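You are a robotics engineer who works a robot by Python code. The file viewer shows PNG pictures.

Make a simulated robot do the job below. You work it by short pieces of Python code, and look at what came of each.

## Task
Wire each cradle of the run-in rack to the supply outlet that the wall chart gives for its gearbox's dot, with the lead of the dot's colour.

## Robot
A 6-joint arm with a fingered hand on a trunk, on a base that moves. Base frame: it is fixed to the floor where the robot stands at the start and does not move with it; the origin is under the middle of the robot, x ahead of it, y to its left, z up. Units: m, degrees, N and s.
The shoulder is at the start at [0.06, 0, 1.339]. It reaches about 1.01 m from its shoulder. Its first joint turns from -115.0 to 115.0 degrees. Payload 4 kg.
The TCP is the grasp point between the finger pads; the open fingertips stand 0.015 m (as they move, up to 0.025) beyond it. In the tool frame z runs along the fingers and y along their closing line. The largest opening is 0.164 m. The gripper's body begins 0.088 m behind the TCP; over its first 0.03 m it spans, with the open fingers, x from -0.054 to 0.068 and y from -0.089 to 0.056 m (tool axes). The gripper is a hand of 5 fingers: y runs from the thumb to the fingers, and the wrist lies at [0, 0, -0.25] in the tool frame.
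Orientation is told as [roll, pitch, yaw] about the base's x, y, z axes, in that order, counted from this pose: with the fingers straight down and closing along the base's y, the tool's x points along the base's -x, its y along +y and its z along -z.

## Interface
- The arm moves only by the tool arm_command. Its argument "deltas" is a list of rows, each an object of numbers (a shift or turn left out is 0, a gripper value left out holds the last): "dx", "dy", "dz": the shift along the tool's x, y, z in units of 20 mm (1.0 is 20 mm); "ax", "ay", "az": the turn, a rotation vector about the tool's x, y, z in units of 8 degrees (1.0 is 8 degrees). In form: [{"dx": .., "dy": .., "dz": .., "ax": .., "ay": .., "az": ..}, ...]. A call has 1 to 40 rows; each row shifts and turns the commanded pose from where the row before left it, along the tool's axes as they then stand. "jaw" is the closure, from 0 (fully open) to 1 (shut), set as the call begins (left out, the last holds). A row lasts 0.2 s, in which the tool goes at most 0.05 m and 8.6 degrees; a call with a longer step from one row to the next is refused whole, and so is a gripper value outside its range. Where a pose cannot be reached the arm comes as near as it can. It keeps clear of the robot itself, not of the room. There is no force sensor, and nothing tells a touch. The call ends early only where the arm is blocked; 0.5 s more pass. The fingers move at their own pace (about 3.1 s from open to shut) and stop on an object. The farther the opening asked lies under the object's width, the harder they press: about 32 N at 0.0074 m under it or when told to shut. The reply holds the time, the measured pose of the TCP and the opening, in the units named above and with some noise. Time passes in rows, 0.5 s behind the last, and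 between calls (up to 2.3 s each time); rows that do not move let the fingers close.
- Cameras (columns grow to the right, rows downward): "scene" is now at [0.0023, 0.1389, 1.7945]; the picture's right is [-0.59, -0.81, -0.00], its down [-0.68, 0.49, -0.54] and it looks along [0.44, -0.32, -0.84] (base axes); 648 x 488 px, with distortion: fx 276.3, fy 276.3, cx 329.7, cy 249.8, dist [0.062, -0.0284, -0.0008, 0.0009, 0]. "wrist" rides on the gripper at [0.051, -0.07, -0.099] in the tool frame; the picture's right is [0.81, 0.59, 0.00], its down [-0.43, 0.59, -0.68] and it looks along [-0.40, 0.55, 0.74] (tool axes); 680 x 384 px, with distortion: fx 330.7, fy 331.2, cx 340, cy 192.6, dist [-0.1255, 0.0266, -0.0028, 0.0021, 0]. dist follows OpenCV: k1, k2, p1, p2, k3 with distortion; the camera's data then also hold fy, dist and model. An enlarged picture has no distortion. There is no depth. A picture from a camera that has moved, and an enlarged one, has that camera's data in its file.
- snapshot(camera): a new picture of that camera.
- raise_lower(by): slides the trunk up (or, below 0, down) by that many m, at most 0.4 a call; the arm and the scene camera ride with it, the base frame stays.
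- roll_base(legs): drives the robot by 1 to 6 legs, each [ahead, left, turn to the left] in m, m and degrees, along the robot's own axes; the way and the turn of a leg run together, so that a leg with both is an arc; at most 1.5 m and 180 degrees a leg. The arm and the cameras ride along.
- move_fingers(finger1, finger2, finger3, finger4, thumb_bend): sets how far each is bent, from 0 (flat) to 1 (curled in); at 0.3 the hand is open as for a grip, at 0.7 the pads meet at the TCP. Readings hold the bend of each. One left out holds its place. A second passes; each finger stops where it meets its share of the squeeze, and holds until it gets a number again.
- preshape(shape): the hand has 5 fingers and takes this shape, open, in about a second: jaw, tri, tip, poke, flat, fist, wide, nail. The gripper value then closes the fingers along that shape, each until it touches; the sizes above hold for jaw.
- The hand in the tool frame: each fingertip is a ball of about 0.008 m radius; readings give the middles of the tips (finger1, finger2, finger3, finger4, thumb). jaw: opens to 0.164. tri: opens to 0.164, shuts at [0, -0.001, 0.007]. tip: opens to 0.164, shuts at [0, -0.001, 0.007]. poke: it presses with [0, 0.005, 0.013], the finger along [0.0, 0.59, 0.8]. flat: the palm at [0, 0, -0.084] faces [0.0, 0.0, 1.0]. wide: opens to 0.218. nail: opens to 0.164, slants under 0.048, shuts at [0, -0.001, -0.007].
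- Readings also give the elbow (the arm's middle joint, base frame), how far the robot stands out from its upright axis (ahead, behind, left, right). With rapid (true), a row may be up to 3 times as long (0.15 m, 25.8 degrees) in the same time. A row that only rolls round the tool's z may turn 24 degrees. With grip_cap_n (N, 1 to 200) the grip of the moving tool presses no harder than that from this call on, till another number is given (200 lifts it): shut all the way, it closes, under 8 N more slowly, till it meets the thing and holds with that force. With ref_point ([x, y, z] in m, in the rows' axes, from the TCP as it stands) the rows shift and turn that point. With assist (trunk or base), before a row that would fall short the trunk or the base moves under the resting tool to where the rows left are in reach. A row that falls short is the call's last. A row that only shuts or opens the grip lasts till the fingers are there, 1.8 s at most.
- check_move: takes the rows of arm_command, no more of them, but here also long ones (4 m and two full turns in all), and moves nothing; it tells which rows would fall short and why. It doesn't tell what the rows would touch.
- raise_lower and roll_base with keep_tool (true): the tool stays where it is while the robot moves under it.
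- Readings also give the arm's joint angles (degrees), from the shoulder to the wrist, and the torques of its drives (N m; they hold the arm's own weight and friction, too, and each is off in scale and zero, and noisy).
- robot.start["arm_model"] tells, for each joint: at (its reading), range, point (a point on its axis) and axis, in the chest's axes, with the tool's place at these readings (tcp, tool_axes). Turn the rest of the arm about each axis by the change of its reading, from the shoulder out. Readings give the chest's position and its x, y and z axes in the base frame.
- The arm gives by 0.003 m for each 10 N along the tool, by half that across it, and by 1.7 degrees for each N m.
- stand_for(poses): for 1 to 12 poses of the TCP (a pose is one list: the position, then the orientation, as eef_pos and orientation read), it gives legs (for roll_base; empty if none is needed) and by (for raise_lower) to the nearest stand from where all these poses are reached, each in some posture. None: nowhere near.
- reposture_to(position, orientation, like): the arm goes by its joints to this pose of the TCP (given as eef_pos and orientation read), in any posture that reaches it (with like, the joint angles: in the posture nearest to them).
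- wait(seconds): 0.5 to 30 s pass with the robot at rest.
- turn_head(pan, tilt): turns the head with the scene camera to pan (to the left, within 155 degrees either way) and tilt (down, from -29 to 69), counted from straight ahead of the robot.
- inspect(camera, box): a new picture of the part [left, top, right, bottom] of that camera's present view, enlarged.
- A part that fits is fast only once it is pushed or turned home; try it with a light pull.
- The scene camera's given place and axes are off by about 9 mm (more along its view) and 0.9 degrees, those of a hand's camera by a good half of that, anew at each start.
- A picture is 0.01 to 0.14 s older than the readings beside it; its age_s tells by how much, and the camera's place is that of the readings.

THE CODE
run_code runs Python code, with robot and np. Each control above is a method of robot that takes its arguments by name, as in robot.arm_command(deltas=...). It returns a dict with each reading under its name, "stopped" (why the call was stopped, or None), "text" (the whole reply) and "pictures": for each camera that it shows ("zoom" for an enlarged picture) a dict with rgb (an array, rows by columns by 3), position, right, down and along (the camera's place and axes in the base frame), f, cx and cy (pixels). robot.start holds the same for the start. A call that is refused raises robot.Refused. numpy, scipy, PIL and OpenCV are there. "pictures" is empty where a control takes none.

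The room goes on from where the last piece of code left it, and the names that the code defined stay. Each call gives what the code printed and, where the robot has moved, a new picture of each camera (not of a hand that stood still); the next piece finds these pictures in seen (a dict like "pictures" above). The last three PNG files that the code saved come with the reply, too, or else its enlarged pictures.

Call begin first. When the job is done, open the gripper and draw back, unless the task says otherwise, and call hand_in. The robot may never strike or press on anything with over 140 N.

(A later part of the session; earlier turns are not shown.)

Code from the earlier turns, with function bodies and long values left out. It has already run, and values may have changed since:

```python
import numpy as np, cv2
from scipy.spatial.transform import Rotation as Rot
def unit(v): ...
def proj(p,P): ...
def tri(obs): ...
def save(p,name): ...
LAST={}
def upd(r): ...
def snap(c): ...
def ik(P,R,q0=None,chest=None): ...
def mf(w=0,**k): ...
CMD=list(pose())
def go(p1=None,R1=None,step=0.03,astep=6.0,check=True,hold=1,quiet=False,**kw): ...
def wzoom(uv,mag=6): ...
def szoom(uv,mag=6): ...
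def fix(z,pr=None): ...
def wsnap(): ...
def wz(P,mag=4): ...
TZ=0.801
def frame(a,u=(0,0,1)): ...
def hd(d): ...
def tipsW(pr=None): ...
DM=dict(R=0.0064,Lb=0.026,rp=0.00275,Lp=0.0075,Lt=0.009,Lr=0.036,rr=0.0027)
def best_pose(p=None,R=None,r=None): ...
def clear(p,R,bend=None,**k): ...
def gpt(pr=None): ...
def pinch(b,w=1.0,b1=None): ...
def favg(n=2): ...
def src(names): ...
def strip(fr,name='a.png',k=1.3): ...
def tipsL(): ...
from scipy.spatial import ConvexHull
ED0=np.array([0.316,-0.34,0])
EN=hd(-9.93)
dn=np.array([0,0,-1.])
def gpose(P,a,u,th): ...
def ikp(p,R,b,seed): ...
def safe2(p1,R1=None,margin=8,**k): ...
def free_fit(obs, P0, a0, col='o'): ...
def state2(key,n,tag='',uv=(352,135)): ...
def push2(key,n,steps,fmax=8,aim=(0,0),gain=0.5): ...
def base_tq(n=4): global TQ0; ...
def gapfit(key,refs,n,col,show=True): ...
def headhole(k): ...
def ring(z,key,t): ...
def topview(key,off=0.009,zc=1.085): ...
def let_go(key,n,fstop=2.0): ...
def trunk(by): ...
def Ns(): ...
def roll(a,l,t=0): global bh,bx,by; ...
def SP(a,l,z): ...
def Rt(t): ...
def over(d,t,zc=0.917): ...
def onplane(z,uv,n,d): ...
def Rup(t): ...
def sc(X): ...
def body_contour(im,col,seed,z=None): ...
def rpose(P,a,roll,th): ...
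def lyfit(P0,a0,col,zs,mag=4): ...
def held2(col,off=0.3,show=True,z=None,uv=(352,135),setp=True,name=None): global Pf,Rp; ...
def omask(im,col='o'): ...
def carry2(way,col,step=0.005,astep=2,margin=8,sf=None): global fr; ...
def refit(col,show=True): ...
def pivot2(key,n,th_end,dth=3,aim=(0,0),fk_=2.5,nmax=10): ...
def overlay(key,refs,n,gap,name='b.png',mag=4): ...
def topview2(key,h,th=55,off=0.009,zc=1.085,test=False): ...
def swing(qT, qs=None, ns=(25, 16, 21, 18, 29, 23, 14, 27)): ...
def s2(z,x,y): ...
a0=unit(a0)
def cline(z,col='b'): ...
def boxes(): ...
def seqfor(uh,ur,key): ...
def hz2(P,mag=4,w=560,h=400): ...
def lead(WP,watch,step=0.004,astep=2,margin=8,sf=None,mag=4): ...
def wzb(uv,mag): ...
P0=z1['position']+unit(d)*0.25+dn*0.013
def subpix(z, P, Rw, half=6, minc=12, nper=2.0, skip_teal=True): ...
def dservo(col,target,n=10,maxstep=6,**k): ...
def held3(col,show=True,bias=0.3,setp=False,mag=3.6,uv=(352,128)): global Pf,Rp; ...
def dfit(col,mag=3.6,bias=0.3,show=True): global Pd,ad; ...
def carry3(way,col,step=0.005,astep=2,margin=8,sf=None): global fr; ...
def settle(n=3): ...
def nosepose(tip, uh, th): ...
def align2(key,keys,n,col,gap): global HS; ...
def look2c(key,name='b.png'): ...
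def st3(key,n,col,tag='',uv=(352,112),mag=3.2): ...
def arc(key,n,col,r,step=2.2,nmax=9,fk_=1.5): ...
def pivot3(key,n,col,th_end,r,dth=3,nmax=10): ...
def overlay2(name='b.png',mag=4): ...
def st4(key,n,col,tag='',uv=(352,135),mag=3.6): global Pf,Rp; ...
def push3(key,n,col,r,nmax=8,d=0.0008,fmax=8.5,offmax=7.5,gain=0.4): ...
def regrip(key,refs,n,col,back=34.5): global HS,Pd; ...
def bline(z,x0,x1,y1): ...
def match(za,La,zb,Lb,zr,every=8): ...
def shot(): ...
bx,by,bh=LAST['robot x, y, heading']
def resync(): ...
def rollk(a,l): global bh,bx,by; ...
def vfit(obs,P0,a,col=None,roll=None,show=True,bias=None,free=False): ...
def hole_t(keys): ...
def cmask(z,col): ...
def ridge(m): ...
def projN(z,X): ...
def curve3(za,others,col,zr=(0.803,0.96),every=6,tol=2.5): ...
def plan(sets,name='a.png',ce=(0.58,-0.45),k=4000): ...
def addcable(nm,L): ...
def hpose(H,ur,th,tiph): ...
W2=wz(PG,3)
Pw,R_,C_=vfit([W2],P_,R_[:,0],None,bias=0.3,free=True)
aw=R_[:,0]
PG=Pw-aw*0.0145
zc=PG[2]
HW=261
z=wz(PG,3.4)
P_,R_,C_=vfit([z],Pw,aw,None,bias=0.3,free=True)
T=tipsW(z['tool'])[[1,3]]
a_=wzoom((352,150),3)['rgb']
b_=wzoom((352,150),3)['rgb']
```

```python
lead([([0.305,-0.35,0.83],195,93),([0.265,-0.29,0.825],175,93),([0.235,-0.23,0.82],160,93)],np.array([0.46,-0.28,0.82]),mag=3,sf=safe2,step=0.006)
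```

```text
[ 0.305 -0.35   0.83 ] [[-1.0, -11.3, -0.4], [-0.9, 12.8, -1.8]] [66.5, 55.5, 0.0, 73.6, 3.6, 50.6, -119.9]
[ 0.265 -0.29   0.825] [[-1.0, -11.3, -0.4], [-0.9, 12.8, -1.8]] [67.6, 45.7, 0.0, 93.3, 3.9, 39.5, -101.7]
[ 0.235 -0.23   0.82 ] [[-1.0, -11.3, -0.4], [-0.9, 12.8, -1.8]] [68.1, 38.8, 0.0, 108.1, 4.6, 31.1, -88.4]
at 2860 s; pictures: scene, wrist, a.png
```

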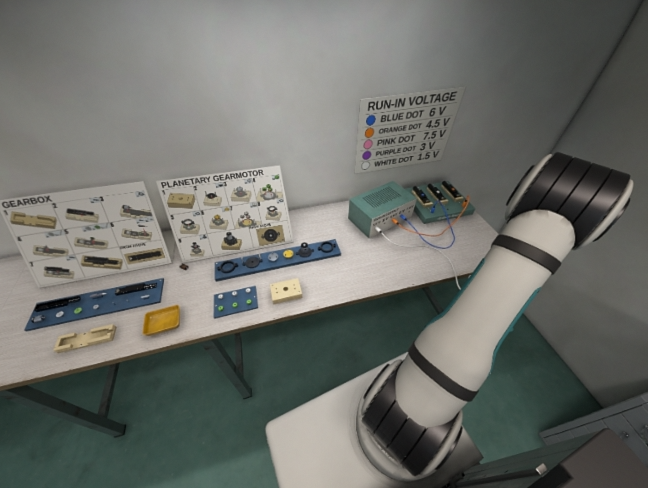

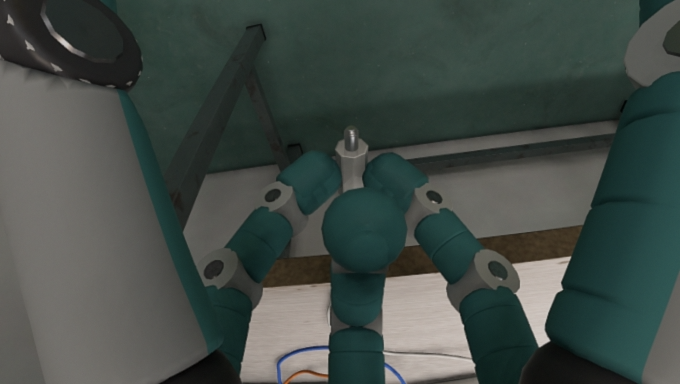

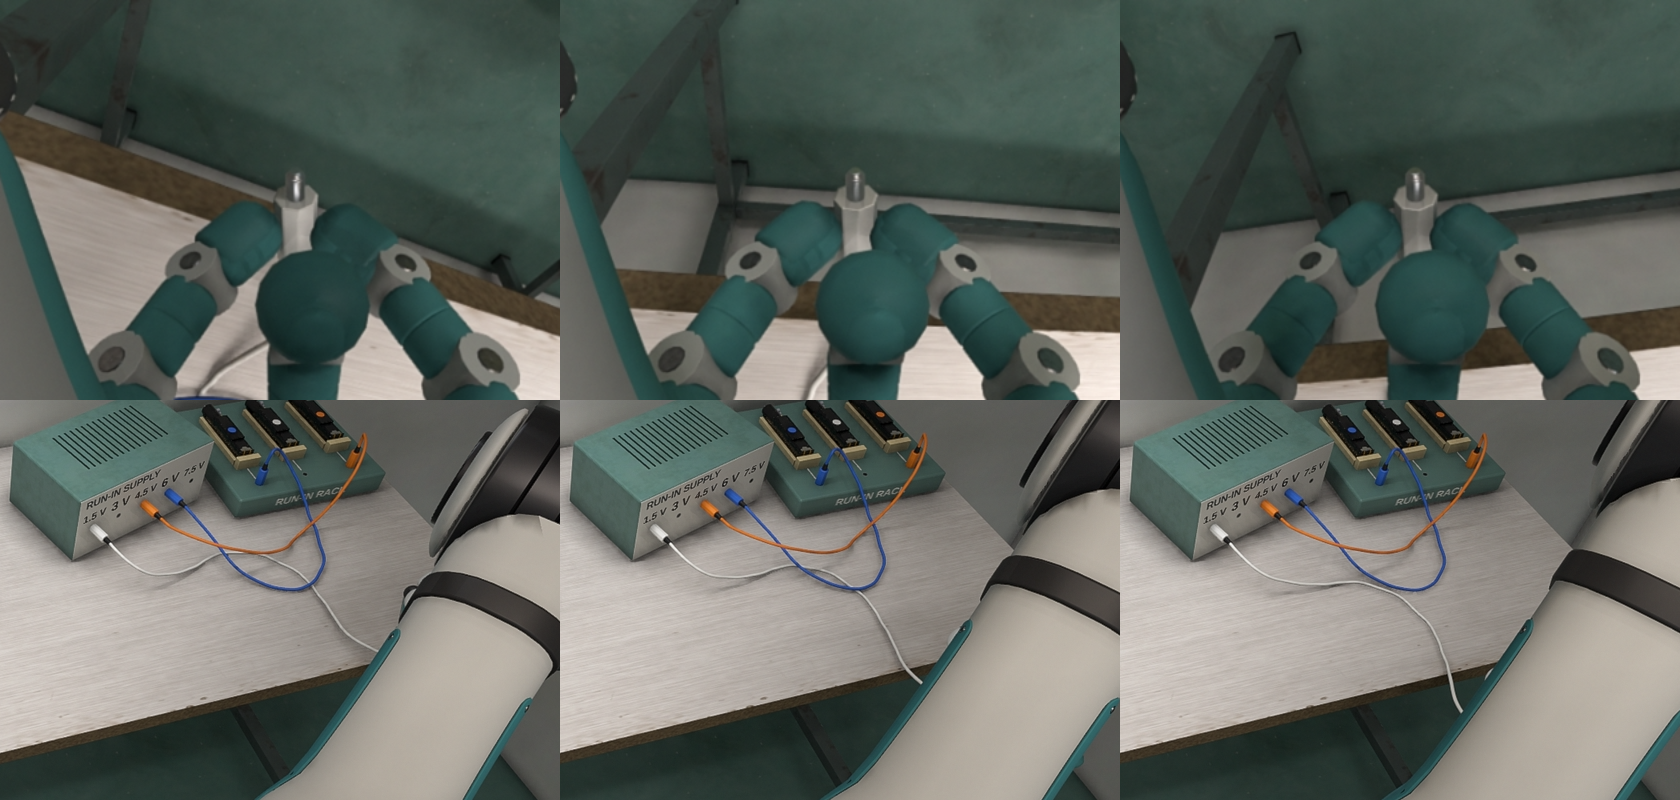

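```python
lead([([0.235,-0.22,0.77],145,93),([0.24,-0.215,0.72],132,93),([0.25,-0.215,0.685],122,93)],np.array([0.46,-0.24,0.80]),mag=3,sf=safe2,step=0.006)
```

```text
[ 0.235 -0.22   0.77 ] [[-1.0, -11.3, -0.4], [-0.9, 12.8, -1.8]] [67.1, 44.3, 0.0, 108.8, 3.5, 24.4, -71.4]
[ 0.24  -0.215  0.72 ] [[-1.0, -11.3, -0.4], [-0.9, 12.8, -1.8]] [66.1, 50.9, 0.0, 106.7, 3.3, 19.2, -57.3]
[ 0.25  -0.215  0.685] [[-1.0, -11.3, -0.4], [-0.9, 12.8, -1.8]] [64.7, 56.2, 0.0, 103.4, 1.1, 17.2, -44.1]
at 2866 s; pictures: scene, wrist, a.png
```

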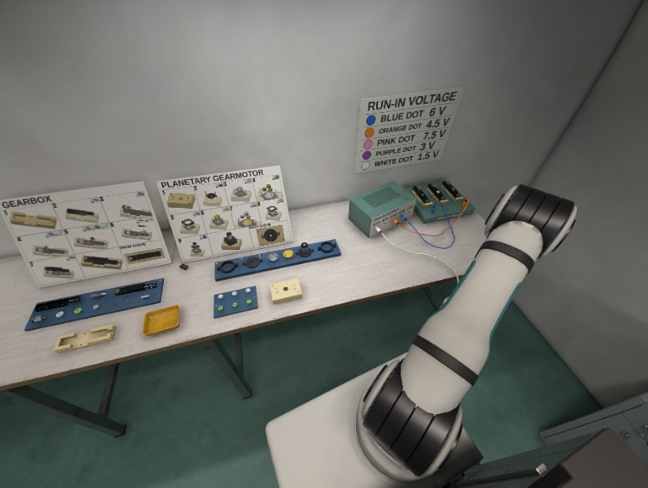

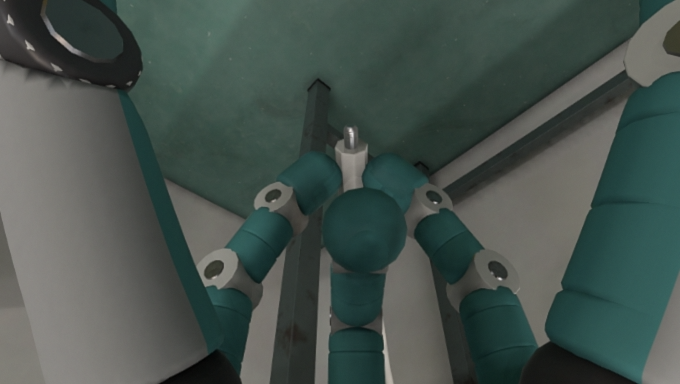

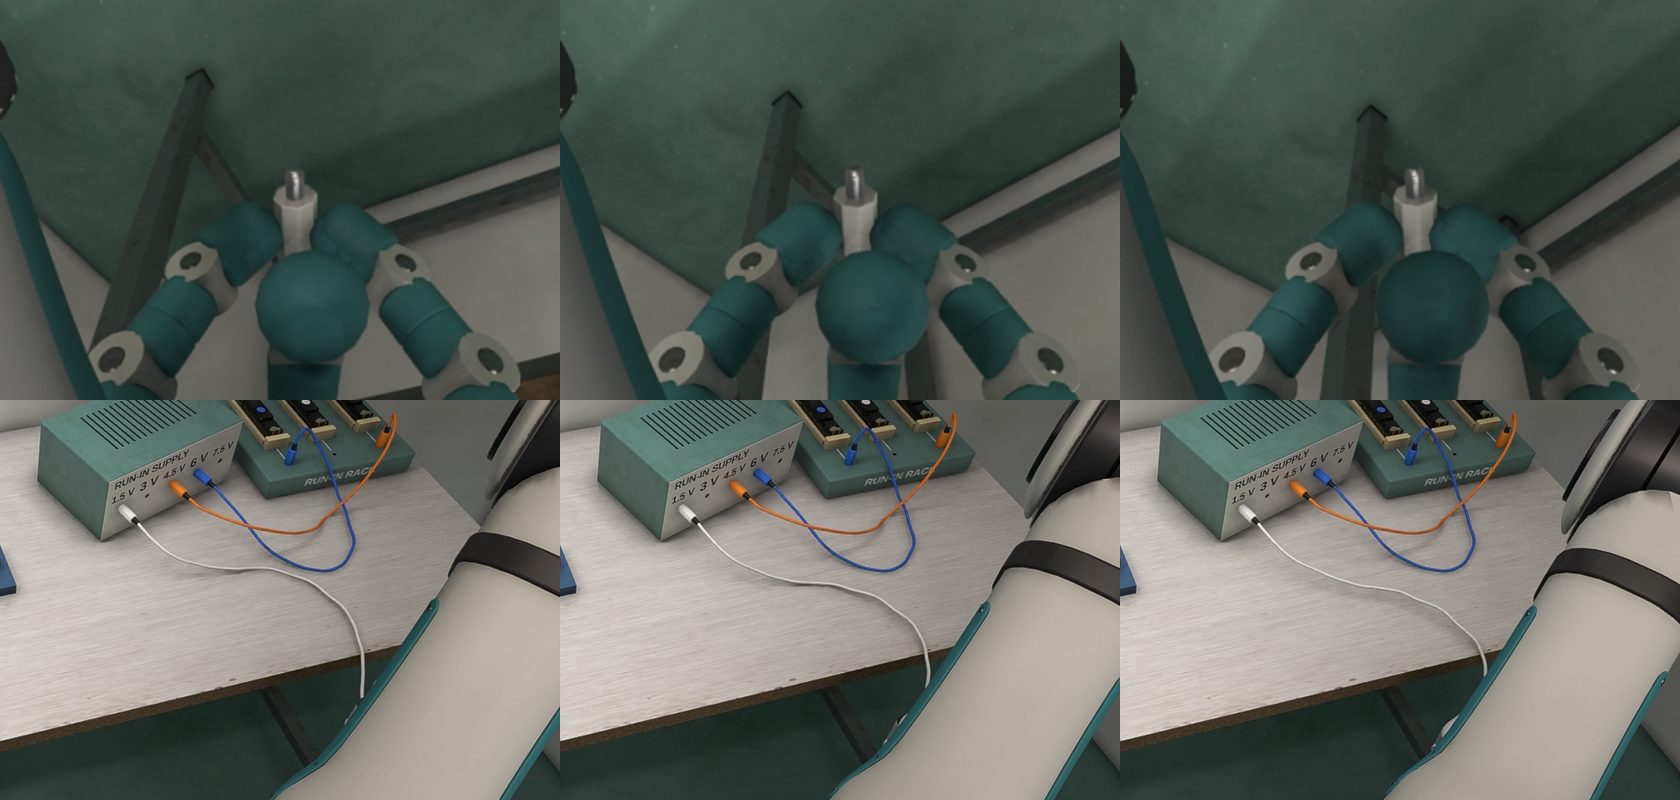

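```python
safe2(*gpose([0.252,-0.215,0.668],hd(122),[0,0,1],93),step=0.004,hold=2,quiet=True); print(clear(*CMD,table=False))
pinch(0.62,2); a_=snap('wrist')['rgb']; upd(robot.wait(seconds=2)); b_=snap('wrist')['rgb']
save(np.hstack([a_,b_]),'a.png'); save(hz2([0.44,-0.22,0.78],3,640,480),'b.png')
```

```text
[(35.3, 'bench', 'palm'), (311.1, 'w_s', 'palm'), (317.6, 'oc7', 'palm'), (325.2, 'o_s', 'palm')]
at 2875 s; pictures: scene, wrist, a.png, b.png
```

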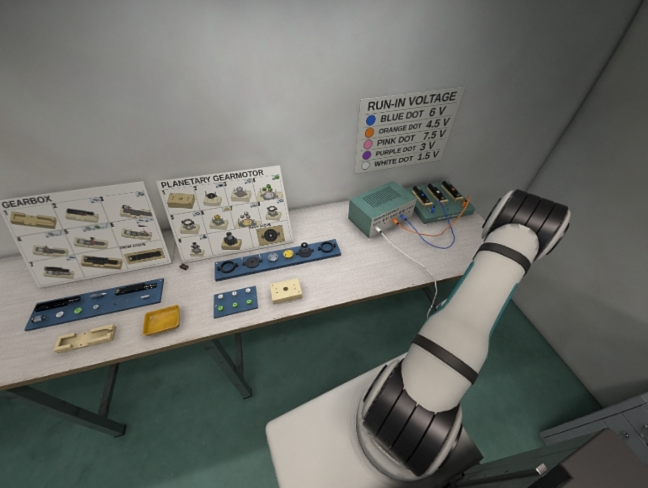

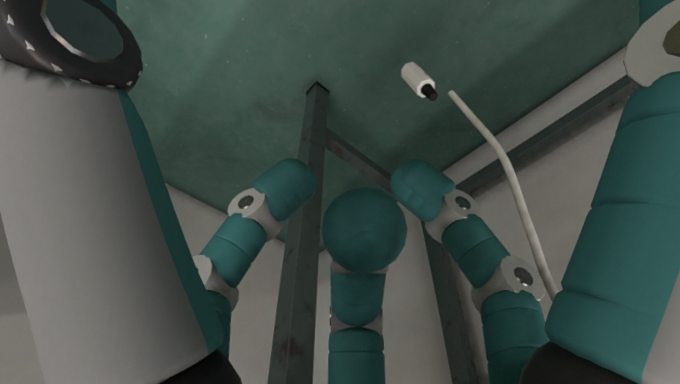

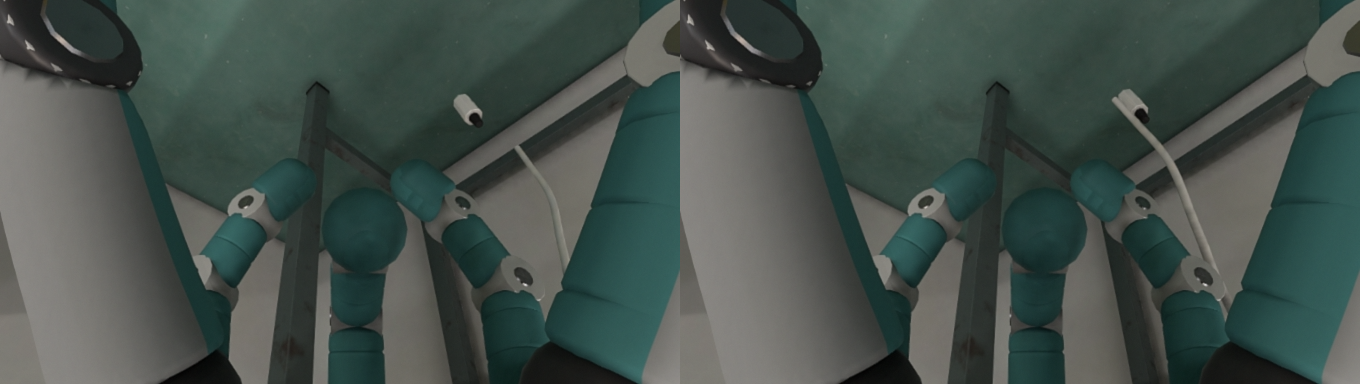

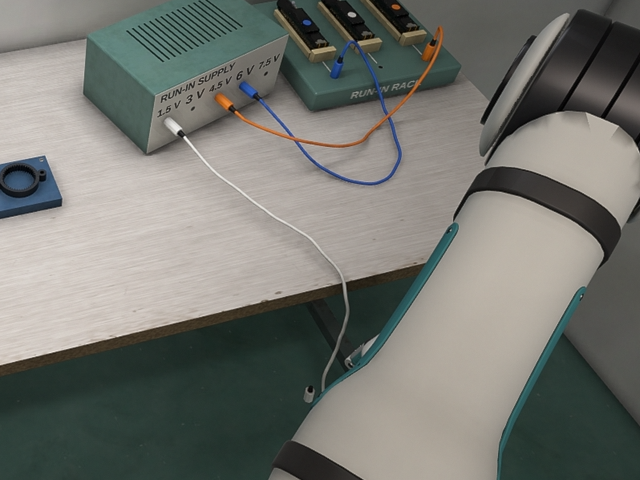

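```python
safe2(CMD[0]+[-0.015,0,0],step=0.005,hold=1,quiet=True)
safe2(*gpose([0.237,-0.20,0.80],hd(122),[0,0,1],92),step=0.012,hold=1,quiet=True)
safe2(*gpose([0.25,-0.17,0.90],hd(122),[0,0,1],90),step=0.012,hold=1,quiet=True)
mf(0.5,f1=0.56); upd(robot.wait(seconds=8))
save(hz2([0.36,-0.18,0.72],3,640,480),'b.png'); print(LAST['joint angles'])
```

```text
{'f1': 0.56} -> [0.36, 0.62, 1.0, 0.62, 0.2] [[0.0731, -0.0239, 0.0104], [0.0135, 0.0199, 0.0063], [0.0136, -0.0172, -0.0467], [-0.023, -0.0073, 0.0067], [0.0007, -0.1161, -0.0076]] 0.1036
[62.0, 24.4, 0.0, 117.1, -0.4, 38.1, -40.0]
at 2895 s; pictures: scene, wrist, b.png
```

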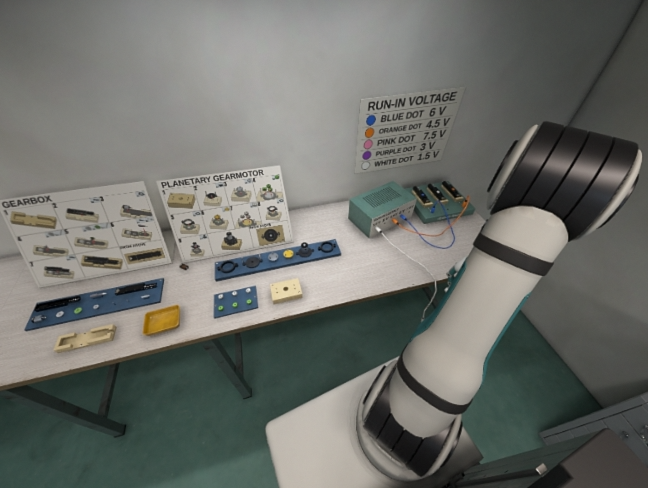

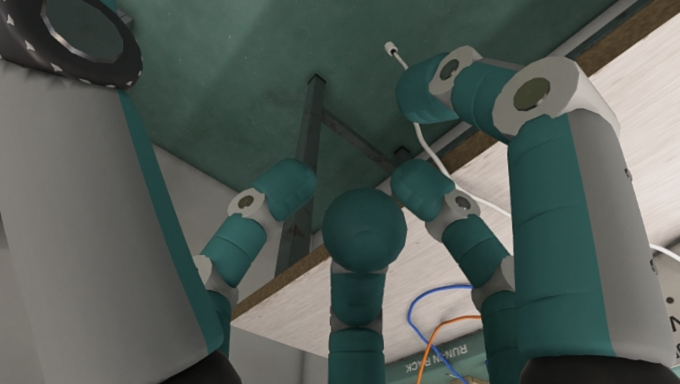

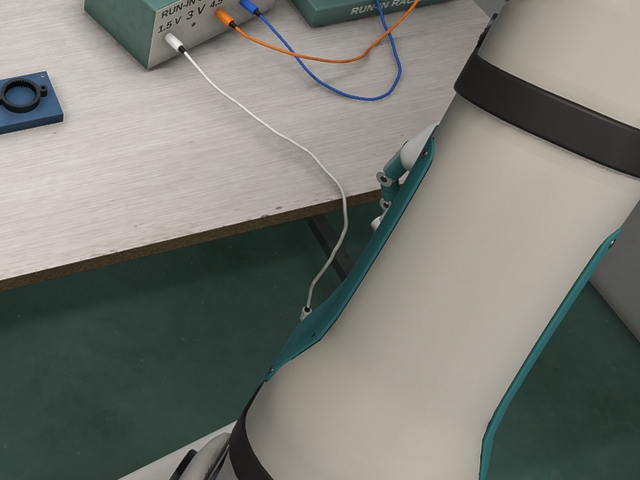

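```python
settle(1); A1=fix(wzoom((392,50),5),best_pose()); S=snap('scene'); A0=szoom((422,320),6)
safe2(*gpose([0.25,-0.09,0.88],hd(122),[0,0,1],90),step=0.012,hold=2,quiet=True); settle(1)
X0=tri([(A1,np.array([340,192.])),(A0,np.array([324,244.]))]); print(X0)
W=wsnap(); X0=np.array(X0[0] if isinstance(X0,tuple) else X0); A2=fix(wzoom(proj(W,X0),4),best_pose())
save(np.clip(np.hstack([A1['rgb'],A2['rgb']])*1.3,0,255).astype(np.uint8),'a.png'); save(A0,'b.png')
```

```text
(array([ 0.3545, -0.2011,  0.5194]), array([0.0016, 0.0016]))
at 2898 s; pictures: scene, wrist, a.png, b.png
```

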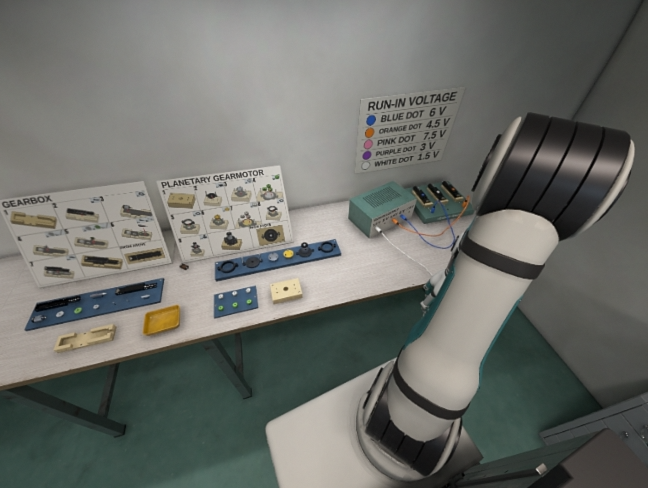

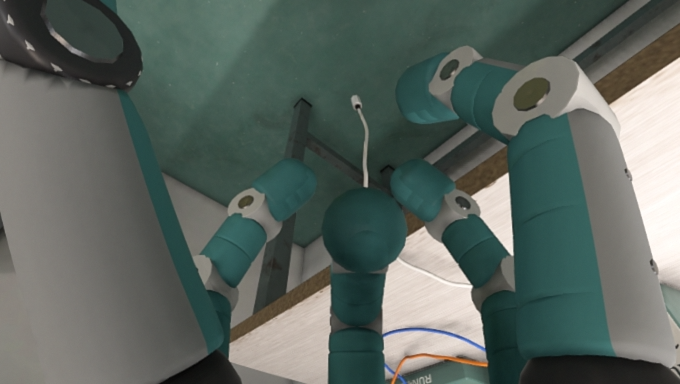

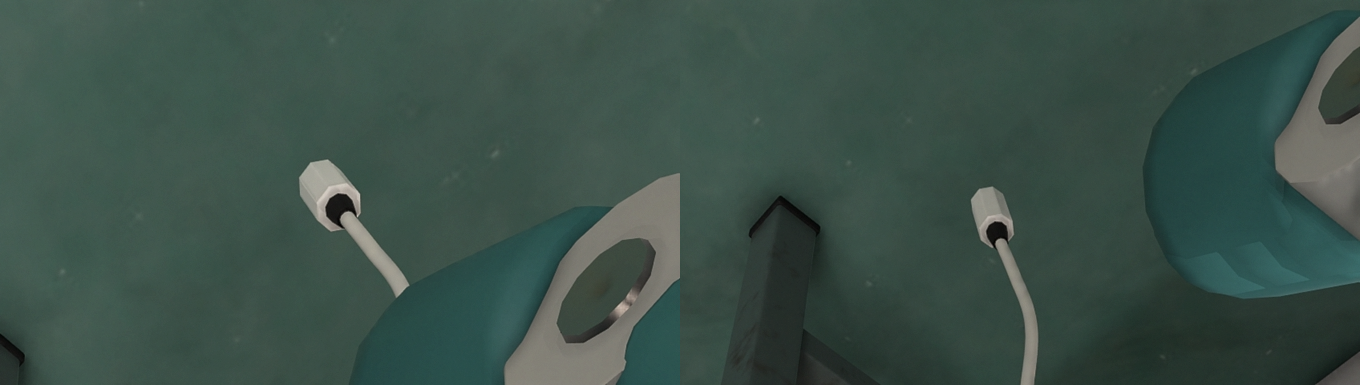

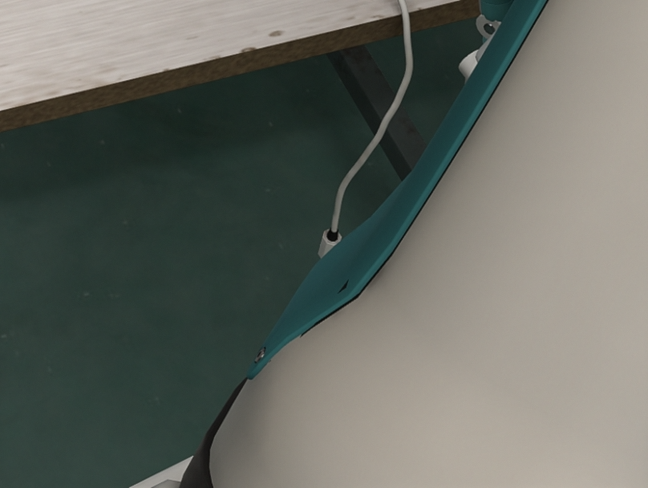

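```python
Xr,e=tri([(A1,np.array([339,206.])),(A2,np.array([316,230.]))]); print(Xr,e,(Xr[:2]-ED0[:2])@EN[:2])
_om3=omask
def omask(im,col='o'):
    if col=='w':
        f=cv2.GaussianBlur(im,(3,3),0).astype(float); return np.clip(0.5+(f[...,0]-WTH)/60,0,1)*(f[...,0]>f[...,1]*0.85)
    return _om3(im,col)
print(A1['rgb'][185,320],A1['rgb'][100,200],A2['rgb'][205,312]); WTH=85
P_,R_,C_=vfit([A1,A2],Xr+[0,0,-0.026],dn,None,bias=None,free=True); Pd,ad=P_,R_[:,0]
for uh in (115,122,128,135):
    for th in (43,):
        p,R=gpose(Pd-ad*0.034,dn,hd(uh),th); print(uh,th,ikp(p,R,(bx,by,bh,0),[58,60,0,110,0,-40,-36]),clear(p,R,table=False,n=2))
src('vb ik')
```

```text
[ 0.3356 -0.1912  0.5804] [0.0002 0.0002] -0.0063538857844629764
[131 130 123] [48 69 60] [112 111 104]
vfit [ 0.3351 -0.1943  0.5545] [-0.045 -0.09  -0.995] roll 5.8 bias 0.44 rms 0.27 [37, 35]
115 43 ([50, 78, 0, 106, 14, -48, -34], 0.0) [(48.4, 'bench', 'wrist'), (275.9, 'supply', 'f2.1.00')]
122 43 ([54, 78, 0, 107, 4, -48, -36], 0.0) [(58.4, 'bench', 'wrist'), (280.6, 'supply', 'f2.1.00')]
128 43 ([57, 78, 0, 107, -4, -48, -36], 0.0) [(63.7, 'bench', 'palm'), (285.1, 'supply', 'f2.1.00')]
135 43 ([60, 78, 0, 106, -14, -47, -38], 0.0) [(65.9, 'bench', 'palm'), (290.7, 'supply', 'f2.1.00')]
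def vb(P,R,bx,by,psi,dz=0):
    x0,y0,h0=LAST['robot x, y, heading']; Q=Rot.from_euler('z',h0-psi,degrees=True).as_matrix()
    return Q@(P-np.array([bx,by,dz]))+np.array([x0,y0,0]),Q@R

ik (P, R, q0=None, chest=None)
at 2898 s; pictures: none, as the robot has not moved
```

```python
safe2(*gpose([0.24,-0.15,0.90],hd(122),[0,0,1],90),step=0.012,hold=1,quiet=True)
qT,e=ik(*gpose([0.24,-0.15,0.86],dn,hd(122),38),np.array([58,40,0,140,0,-40,-36.])); print(qT.round(1),e)
swing(qT); print(LAST['joint angles'],gpt())
```

```text
[ 64.7  24.    0.  145.9  -9.  -28.1 -33.4] 0.0
[ 62.3  22.5   0.  120.6   0.   36.9 -40.4] [ 62.3  24.    0.  145.9   0.  -28.1 -33.4] (99.2, 'bench', 'f2.3.00')
[62.2, 23.8, 0.0, 146.4, 0.0, -28.6, -33.6] [-0.7  1.6 -0.4] [-0.2  0.   0.2]
[62.2, 23.8, 0.0, 146.4, 0.0, -28.6, -33.6] [ 0.24   -0.1519  0.8608]
at 2905 s; pictures: scene, wrist
```

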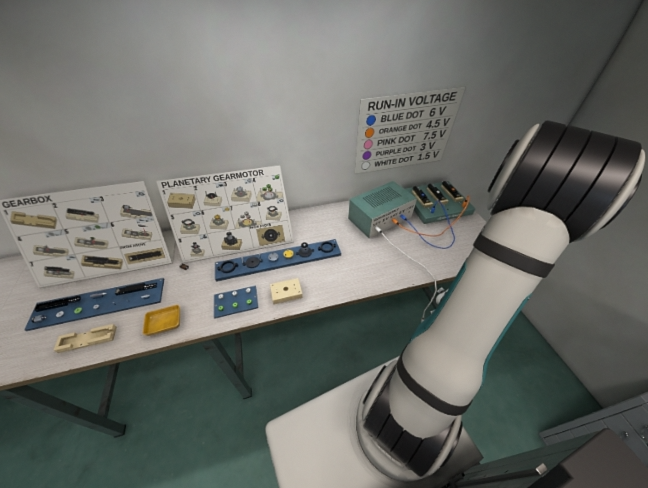

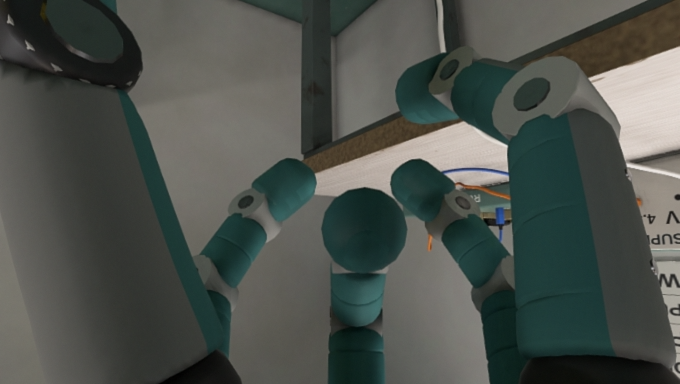

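```python
safe2(*gpose([0.25,-0.145,0.75],dn,hd(124),42),step=0.015,astep=3,hold=1,quiet=True)
safe2(*gpose([0.28,-0.125,0.60],dn,hd(128),45),step=0.015,astep=3,hold=2,quiet=True); resync(); print(LAST['joint angles'],LAST['elbow'],gpt())
z=wz(Pd-ad*0.014,4); P0,a0=free_fit([z],Pd,ad,'w'); P_,R_,C_=vfit([z],P0,a0,None,bias=0.3,free=True); B1=z
P2,R2,C2=vfit([z,A1,A2],P_,R_[:,0],None,bias=None,free=True)
save(cv2.resize(np.clip(z['rgb']*1.3,0,255).astype(np.uint8),None,fx=2,fy=2,interpolation=cv2.INTER_CUBIC),'a.png')
```

```text
[59.2, 79.1, 0.0, 119.7, -6.0, -63.8, -38.4] [0.2109, -0.0572, 1.1719] [ 0.2785 -0.1248  0.5986]
fit [ 0.2755 -0.1314  0.5635] [-0.206  0.033 -0.978] rms 5.05 [196]
Traceback (most recent call last):
  File "code422", line 3, in <module>
    z=wz(Pd-ad*0.014,4); P0,a0=free_fit([z],Pd,ad,'w'); P_,R_,C_=vfit([z],P0,a0,None,bias=0.3,free=True); B1=z
                                                                 ~~~~^^^^^^^^^^^^^^^^^^^^^^^^^^^^^^^^^^^
  File "code377", line 13, in vfit
    C=[(z,subpix(z,*mk(x))) for z in obs]; s=solve_(C,[np.r_[x[:3],x[3]+r,x[4:]] for r in ((0,.26,.52) if it==0 else (0,))]); x=s.x
          ~~~~~~^^^^^^^^^^
  File "code322", line 17, in subpix
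    Q=X+np.outer(s,n)
        ~~~~~~~~^^^^^
<run_path>.BrokenOff: this piece has run for an hour
at 2913 s; pictures: scene, wrist, 5550_zoom.png
```

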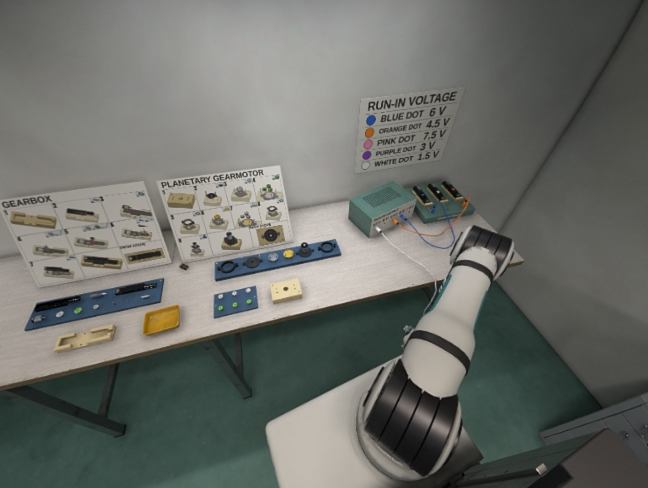

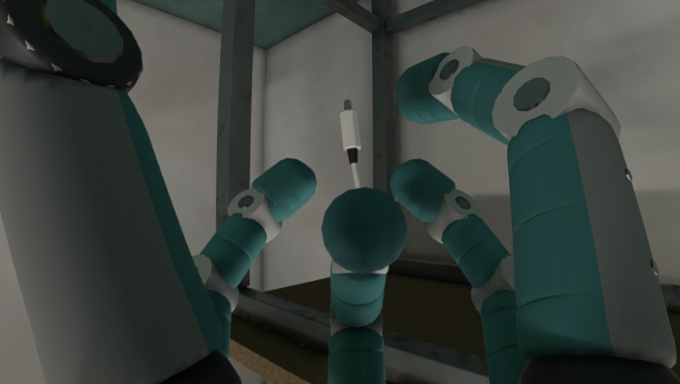

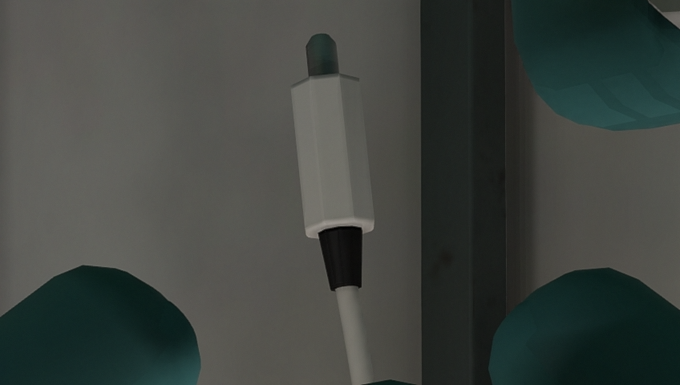

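```python
import time
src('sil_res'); print(DM)
_subpix0=subpix; MINC=12
def subpix(z,P,Rw,half=6,minc=None,nper=2.0,skip_teal=True):
    d=(P-z['position'])@z['along']; u=proj(z,P)
    if not (0.06<d<1.5 and -300<u[0]<1000 and -300<u[1]<700): raise RuntimeError('fit ran off')
    return _subpix0(z,P,Rw,half,MINC if minc is None else minc,nper,skip_teal)
z=wz(Pd-ad*0.014,4); B1=z
print(z['rgb'][150,280:385:5].tolist()); print(proj(z,Pd),proj(z,Pd-ad*0.026))
save(cv2.resize(np.clip((z['rgb'].astype(float)-30)*3,0,255).astype(np.uint8),None,fx=2,fy=2,interpolation=cv2.INTER_CUBIC),'a.png')
```

```text
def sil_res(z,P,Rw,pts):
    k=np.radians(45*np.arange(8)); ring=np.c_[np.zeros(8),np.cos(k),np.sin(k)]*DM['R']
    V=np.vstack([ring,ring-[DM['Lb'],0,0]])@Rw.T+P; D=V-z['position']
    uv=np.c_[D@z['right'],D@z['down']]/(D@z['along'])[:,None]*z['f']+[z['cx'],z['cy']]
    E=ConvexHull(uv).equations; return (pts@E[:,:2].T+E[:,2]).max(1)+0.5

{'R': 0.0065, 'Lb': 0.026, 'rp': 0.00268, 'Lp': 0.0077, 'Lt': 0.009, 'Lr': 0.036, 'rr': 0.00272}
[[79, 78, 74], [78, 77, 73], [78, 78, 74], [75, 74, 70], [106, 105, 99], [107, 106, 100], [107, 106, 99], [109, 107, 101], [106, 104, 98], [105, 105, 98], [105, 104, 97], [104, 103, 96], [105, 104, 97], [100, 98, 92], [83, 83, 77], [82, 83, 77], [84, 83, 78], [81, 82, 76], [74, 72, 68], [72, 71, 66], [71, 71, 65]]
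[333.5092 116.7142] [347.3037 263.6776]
at 2913 s; pictures: a.png
```

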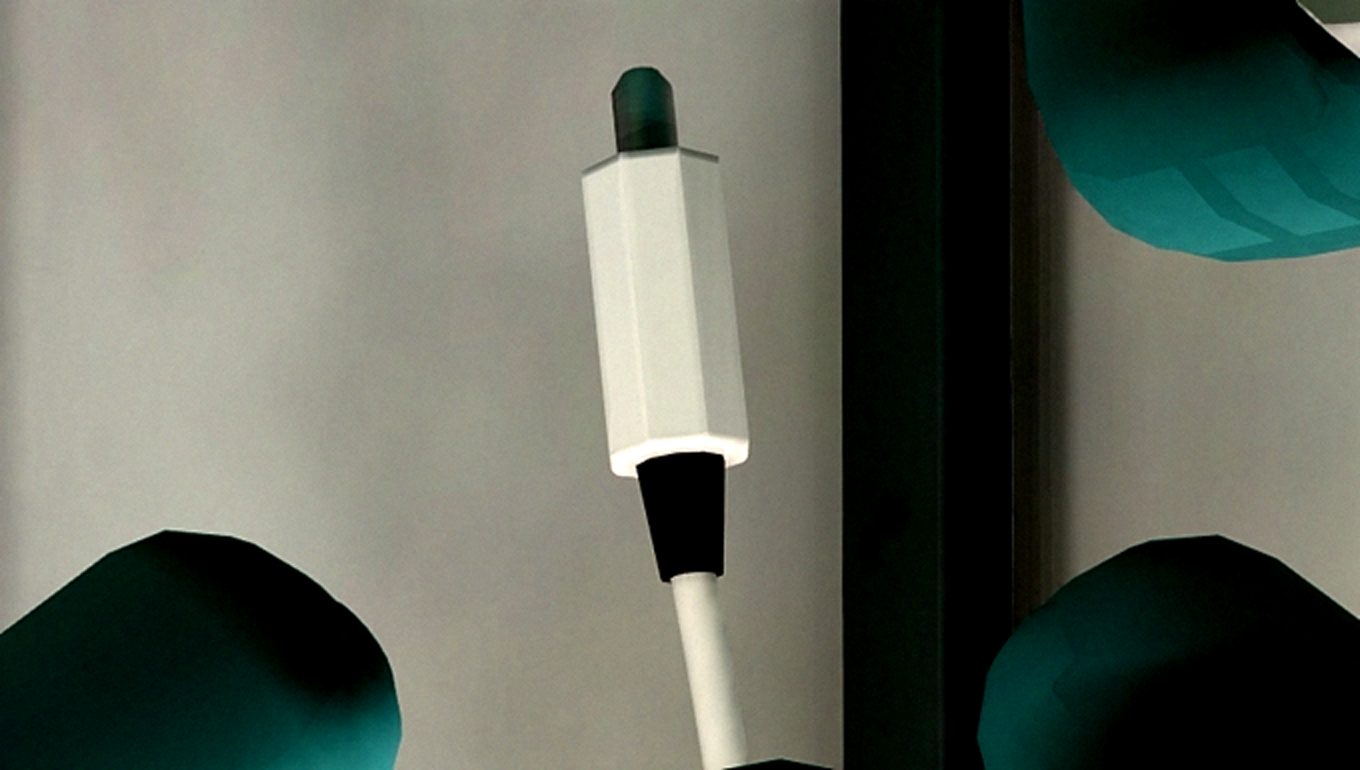

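```python
def outline(z,P,Rw,nper=3.0):
    k=np.radians(45*np.arange(8)); ring=np.c_[np.zeros(8),np.cos(k),np.sin(k)]*DM['R']
    uv=projN(z,np.vstack([ring,ring-[DM['Lb'],0,0]])@Rw.T+P); H=uv[ConvexHull(uv).vertices]; ce=H.mean(0)
    ax0=proj(z,P); ax1=proj(z,P-Rw[:,0]*0.026); d=unit(ax0-ax1); sc=np.linalg.norm(ax0-ax1)/26; X=[];N=[];Wt=[]
    for A,B_ in zip(H,np.roll(H,-1,0)):
        L=np.linalg.norm(B_-A)
        if L<6 or L>600: continue
        t=(B_-A)/L; n=np.array([t[1],-t[0]]); n*=np.sign(n@(A-ce))
        for l in np.arange(2,L-2,nper):
            x=A+t*l; lat=abs((x-ax0)@np.array([d[1],-d[0]]))/sc; al=(x-ax1)@d/sc
            if (al>13 and lat<2.5) or (al<13 and lat<4.3): continue
            X.append(x); N.append(n); Wt.append(3.0 if n@d>0.5 else 1.0)
    return np.array(X),np.array(N),np.array(Wt),ce
def coarse(z,P,a,rng=24,rots=(-6,-3,0,3,6),scales=(0.96,1,1.04),show=False):
    g=cv2.GaussianBlur(np.log(z['rgb'][...,0].astype(np.float32)*0.5+z['rgb'][...,2]*0.5+15).astype(np.float32),(0,0),1.6); gy,gx=np.gradient(g); gx=np.pad(gx,200); gy=np.pad(gy,200)
    Rw=frame(a,z['along'])@Rot.from_rotvec([0.2,0,0]).as_matrix(); X,N,Wt,ce=outline(z,P,Rw); sh=np.arange(-rng,rng+1,1); best=None
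    for ro in rots:
        c_,s_=np.cos(np.radians(ro)),np.sin(np.radians(ro)); M=np.array([[c_,-s_],[s_,c_]]); Nn=N@M.T
        for sc in scales:
            Y=np.round((X-ce)@M.T*sc+ce).astype(int)+200; S_=np.zeros((len(sh),len(sh)))
            for (x,y),n,w in zip(Y,Nn,Wt):
                if not (rng<=x<gx.shape[1]-rng and rng<=y<gx.shape[0]-rng): continue
                S_+=w*np.clip(-(gx[y-rng:y+rng+1,x-rng:x+rng+1]*n[0]+gy[y-rng:y+rng+1,x-rng:x+rng+1]*n[1]),0,0.05)
            S_*=(1-0.004*abs(ro))*(1-0.8*abs(sc-1)); j,i=np.unravel_index(S_.argmax(),S_.shape)
            if best is None or S_[j,i]>best[0]: best=(S_[j,i],sh[i],sh[j],ro,sc)
    _,dx,dy,ro,sc=best; M0=P-a*0.013; D=M0-z['position']; dep=D@z['along']
    M1=z['position']+(D+(z['right']*dx+z['down']*dy)*dep/z['f'])/sc; a1=Rot.from_rotvec(unit(D)*np.radians(ro)).apply(a)
    if show: print('coarse',np.round(best,2))
    return M1+a1*0.013,a1
_vfit1=vfit
def vfit(obs,P0,a,col=None,roll=None,show=True,bias=None,free=False):
    if col=='w': P0,a=coarse(obs[0],P0,a,rng=CRNG,show=show); col=None
    return _vfit1(obs,P0,a,col,roll,show,bias,free)
def showfit(z,P,Rw,C,name='a.png',gain=2.0):
    im=cv2.resize(np.clip((z['rgb'].astype(float)-15)*gain,0,255).astype(np.uint8),None,fx=2,fy=2,interpolation=cv2.INTER_CUBIC)
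    for p in C[0][1]: cv2.circle(im,(int(p[0]*2+1),int(p[1]*2+1)),1,(255,0,0),-1)
    for s in (0.009,0,-0.026,-0.036): u=proj(z,P+Rw[:,0]*s)*2+1; cv2.circle(im,(int(u[0]),int(u[1])),4,(255,0,255),1)
    save(im,name)
CRNG=50; t0=time.time()
P_,R_,C_=vfit([z],Pd,ad,'w',bias=0.3,free=True); print(time.time()-t0); showfit(z,P_,R_,C_)
P2,R2,C2=vfit([z],P_,R_[:,0],None,bias=None,free=True); CRNG=24
```

```text
coarse [  5.56  -8.   -31.     0.     0.96]
vfit [ 0.3377 -0.1997  0.5478] [-0.059 -0.087 -0.994] roll 19.9 bias 0.3 rms 0.12 [138]
0.6153321266174316
vfit [ 0.3394 -0.2017  0.5472] [-0.055 -0.091 -0.994] roll 22.6 bias -0.59 rms 0.14 [138]
at 2913 s; pictures: a.png
```

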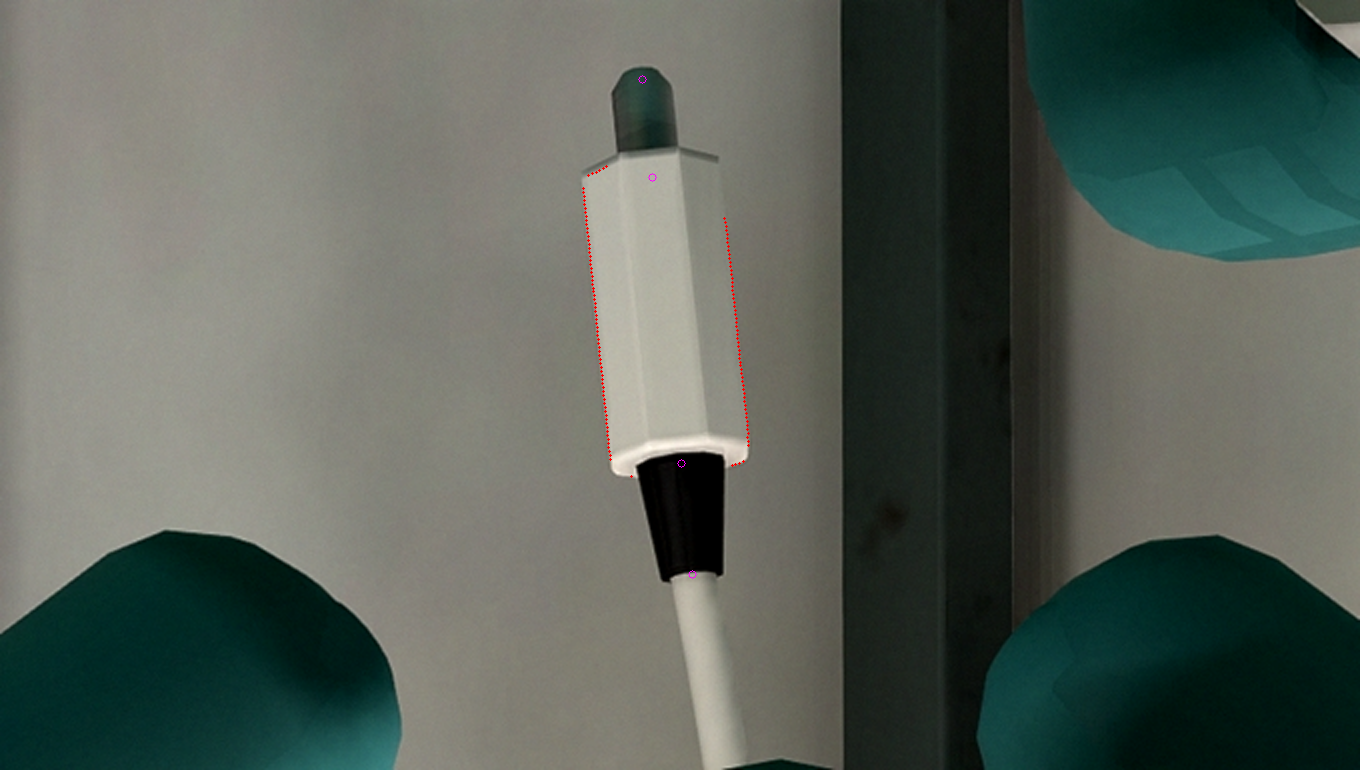

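```python
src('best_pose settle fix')
Pd,ad=P_,R_[:,0]; VS=[]; t0=time.time()
for uh,off in ((128,0.05),(141,0.05),(128,0.05),(114,0.05),(128,0.035)):
    safe2(*gpose(Pd-ad*0.034+hd(uh)*off+[0,0,0.008],dn,hd(uh),43),step=0.008,astep=2.5,hold=3,quiet=True); settle(3)
    pr=best_pose(); w=fix(snap('wrist'),pr); z=fix(wzoom(proj(w,Pd-ad*0.014),4),pr); z['tool']=pr
    P_,R_,C_=vfit([z],Pd,ad,'w',bias=0.3,free=True); VS.append((z,P_,R_,C_)); print('   ',uh,LAST['joint angles'],round(time.time()-t0))
strip([np.clip(v[0]['rgb'][:,220:460]*2.0,0,255).astype(np.uint8) for v in VS],k=1.2)
```

```text
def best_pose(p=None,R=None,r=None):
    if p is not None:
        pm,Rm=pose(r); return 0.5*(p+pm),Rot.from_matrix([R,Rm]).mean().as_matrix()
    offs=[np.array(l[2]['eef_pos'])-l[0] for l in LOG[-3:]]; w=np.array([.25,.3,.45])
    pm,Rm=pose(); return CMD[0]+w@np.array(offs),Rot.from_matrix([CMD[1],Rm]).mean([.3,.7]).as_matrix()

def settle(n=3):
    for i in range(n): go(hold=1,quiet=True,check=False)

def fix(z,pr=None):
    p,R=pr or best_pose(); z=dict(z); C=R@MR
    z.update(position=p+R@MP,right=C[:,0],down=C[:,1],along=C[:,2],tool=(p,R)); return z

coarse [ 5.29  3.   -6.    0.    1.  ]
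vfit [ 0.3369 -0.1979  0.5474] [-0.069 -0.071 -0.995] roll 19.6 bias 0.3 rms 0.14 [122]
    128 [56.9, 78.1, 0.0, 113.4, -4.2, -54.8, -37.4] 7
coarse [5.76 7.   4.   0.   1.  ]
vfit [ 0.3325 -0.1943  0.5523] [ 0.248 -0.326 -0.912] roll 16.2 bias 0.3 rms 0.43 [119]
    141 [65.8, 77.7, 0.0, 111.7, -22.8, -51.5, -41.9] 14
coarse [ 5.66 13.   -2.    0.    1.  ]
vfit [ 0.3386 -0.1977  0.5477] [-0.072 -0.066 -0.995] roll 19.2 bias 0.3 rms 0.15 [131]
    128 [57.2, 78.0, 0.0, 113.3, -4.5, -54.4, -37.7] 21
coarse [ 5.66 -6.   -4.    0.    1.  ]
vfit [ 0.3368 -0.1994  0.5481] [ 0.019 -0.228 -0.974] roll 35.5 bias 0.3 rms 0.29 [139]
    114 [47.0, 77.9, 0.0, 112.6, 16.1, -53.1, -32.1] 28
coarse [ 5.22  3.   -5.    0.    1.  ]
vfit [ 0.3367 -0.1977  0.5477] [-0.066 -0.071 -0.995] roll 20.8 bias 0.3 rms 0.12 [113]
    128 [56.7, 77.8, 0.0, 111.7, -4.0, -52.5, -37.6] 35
at 2931 s; pictures: scene, wrist, a.png
```

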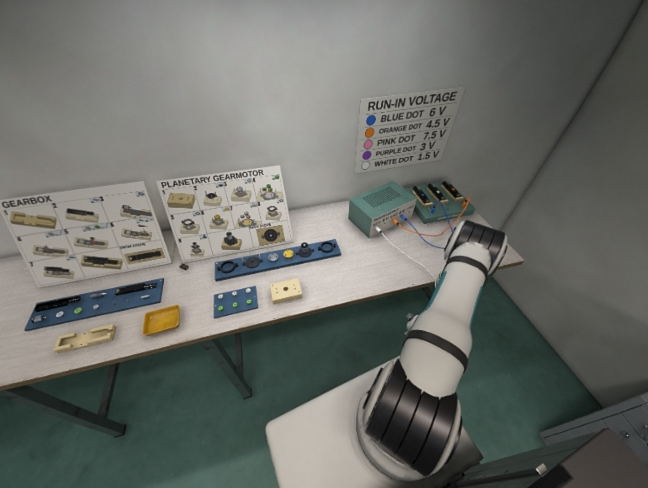

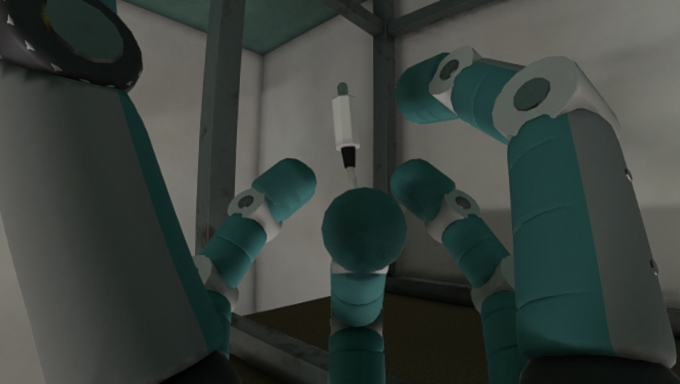

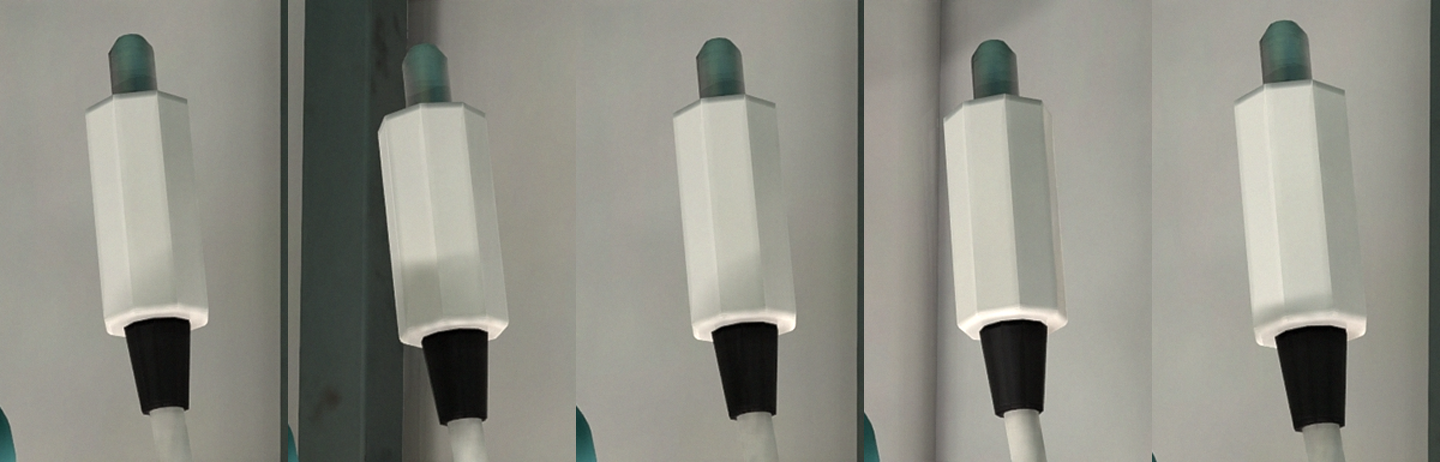

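```python
def dark_blob(z,X,thr=0.5):
    g=cv2.GaussianBlur(z['rgb'].astype(np.float32).max(2),(0,0),0.7); u=proj(z,X).astype(int)
    lo=np.median(g[u[1]-6:u[1]+7,u[0]-6:u[0]+7]); m=(g<lo+28).astype(np.uint8); n,lab,st,ce=cv2.connectedComponentsWithStats(m); i=lab[u[1],u[0]]
    return ce[i],st[i],lab==i
ob=[]
for z,P_,R_,C_ in VS:
    ce,st_,m=dark_blob(z,P_-R_[:,0]*0.031); ob.append((z,ce)); print(ce.round(1),st_)
Xr,e=tri(ob); print(Xr,(e*1000).round(2))
for ii in ((1,3),(0,1,2,3)): print(ii,tri([ob[i] for i in ii])[0])
for z,P_,R_,C_ in VS:
    v=(Xr-P_)@frame(R_[:,0],-z['along'])*1000; print(v.round(2))
```

```text
[353.5 301. ] [ 324  265   54   80 3512]
[361.1 310.5] [ 331  274   55   81 3603]
[363.1 305.1] [ 334  268   54   82 3551]
[346. 303.] [ 317  266   55   82 3623]
[355.1 311.2] [ 323  271   59   88 4160]
[ 0.3373 -0.1934  0.5784] [0.54 0.83 1.06 0.24 0.42]
(1, 3) [ 0.3372 -0.1936  0.5788]
(0, 1, 2, 3) [ 0.3374 -0.1933  0.5785]
[-31.27  -0.06   2.93]
[-23.    -0.85 -13.41]
[-30.84   1.25   3.96]
[-30.89  -0.52  -1.42]
[-30.95  -0.25   2.55]
at 2931 s; pictures: none, as the robot has not moved
```

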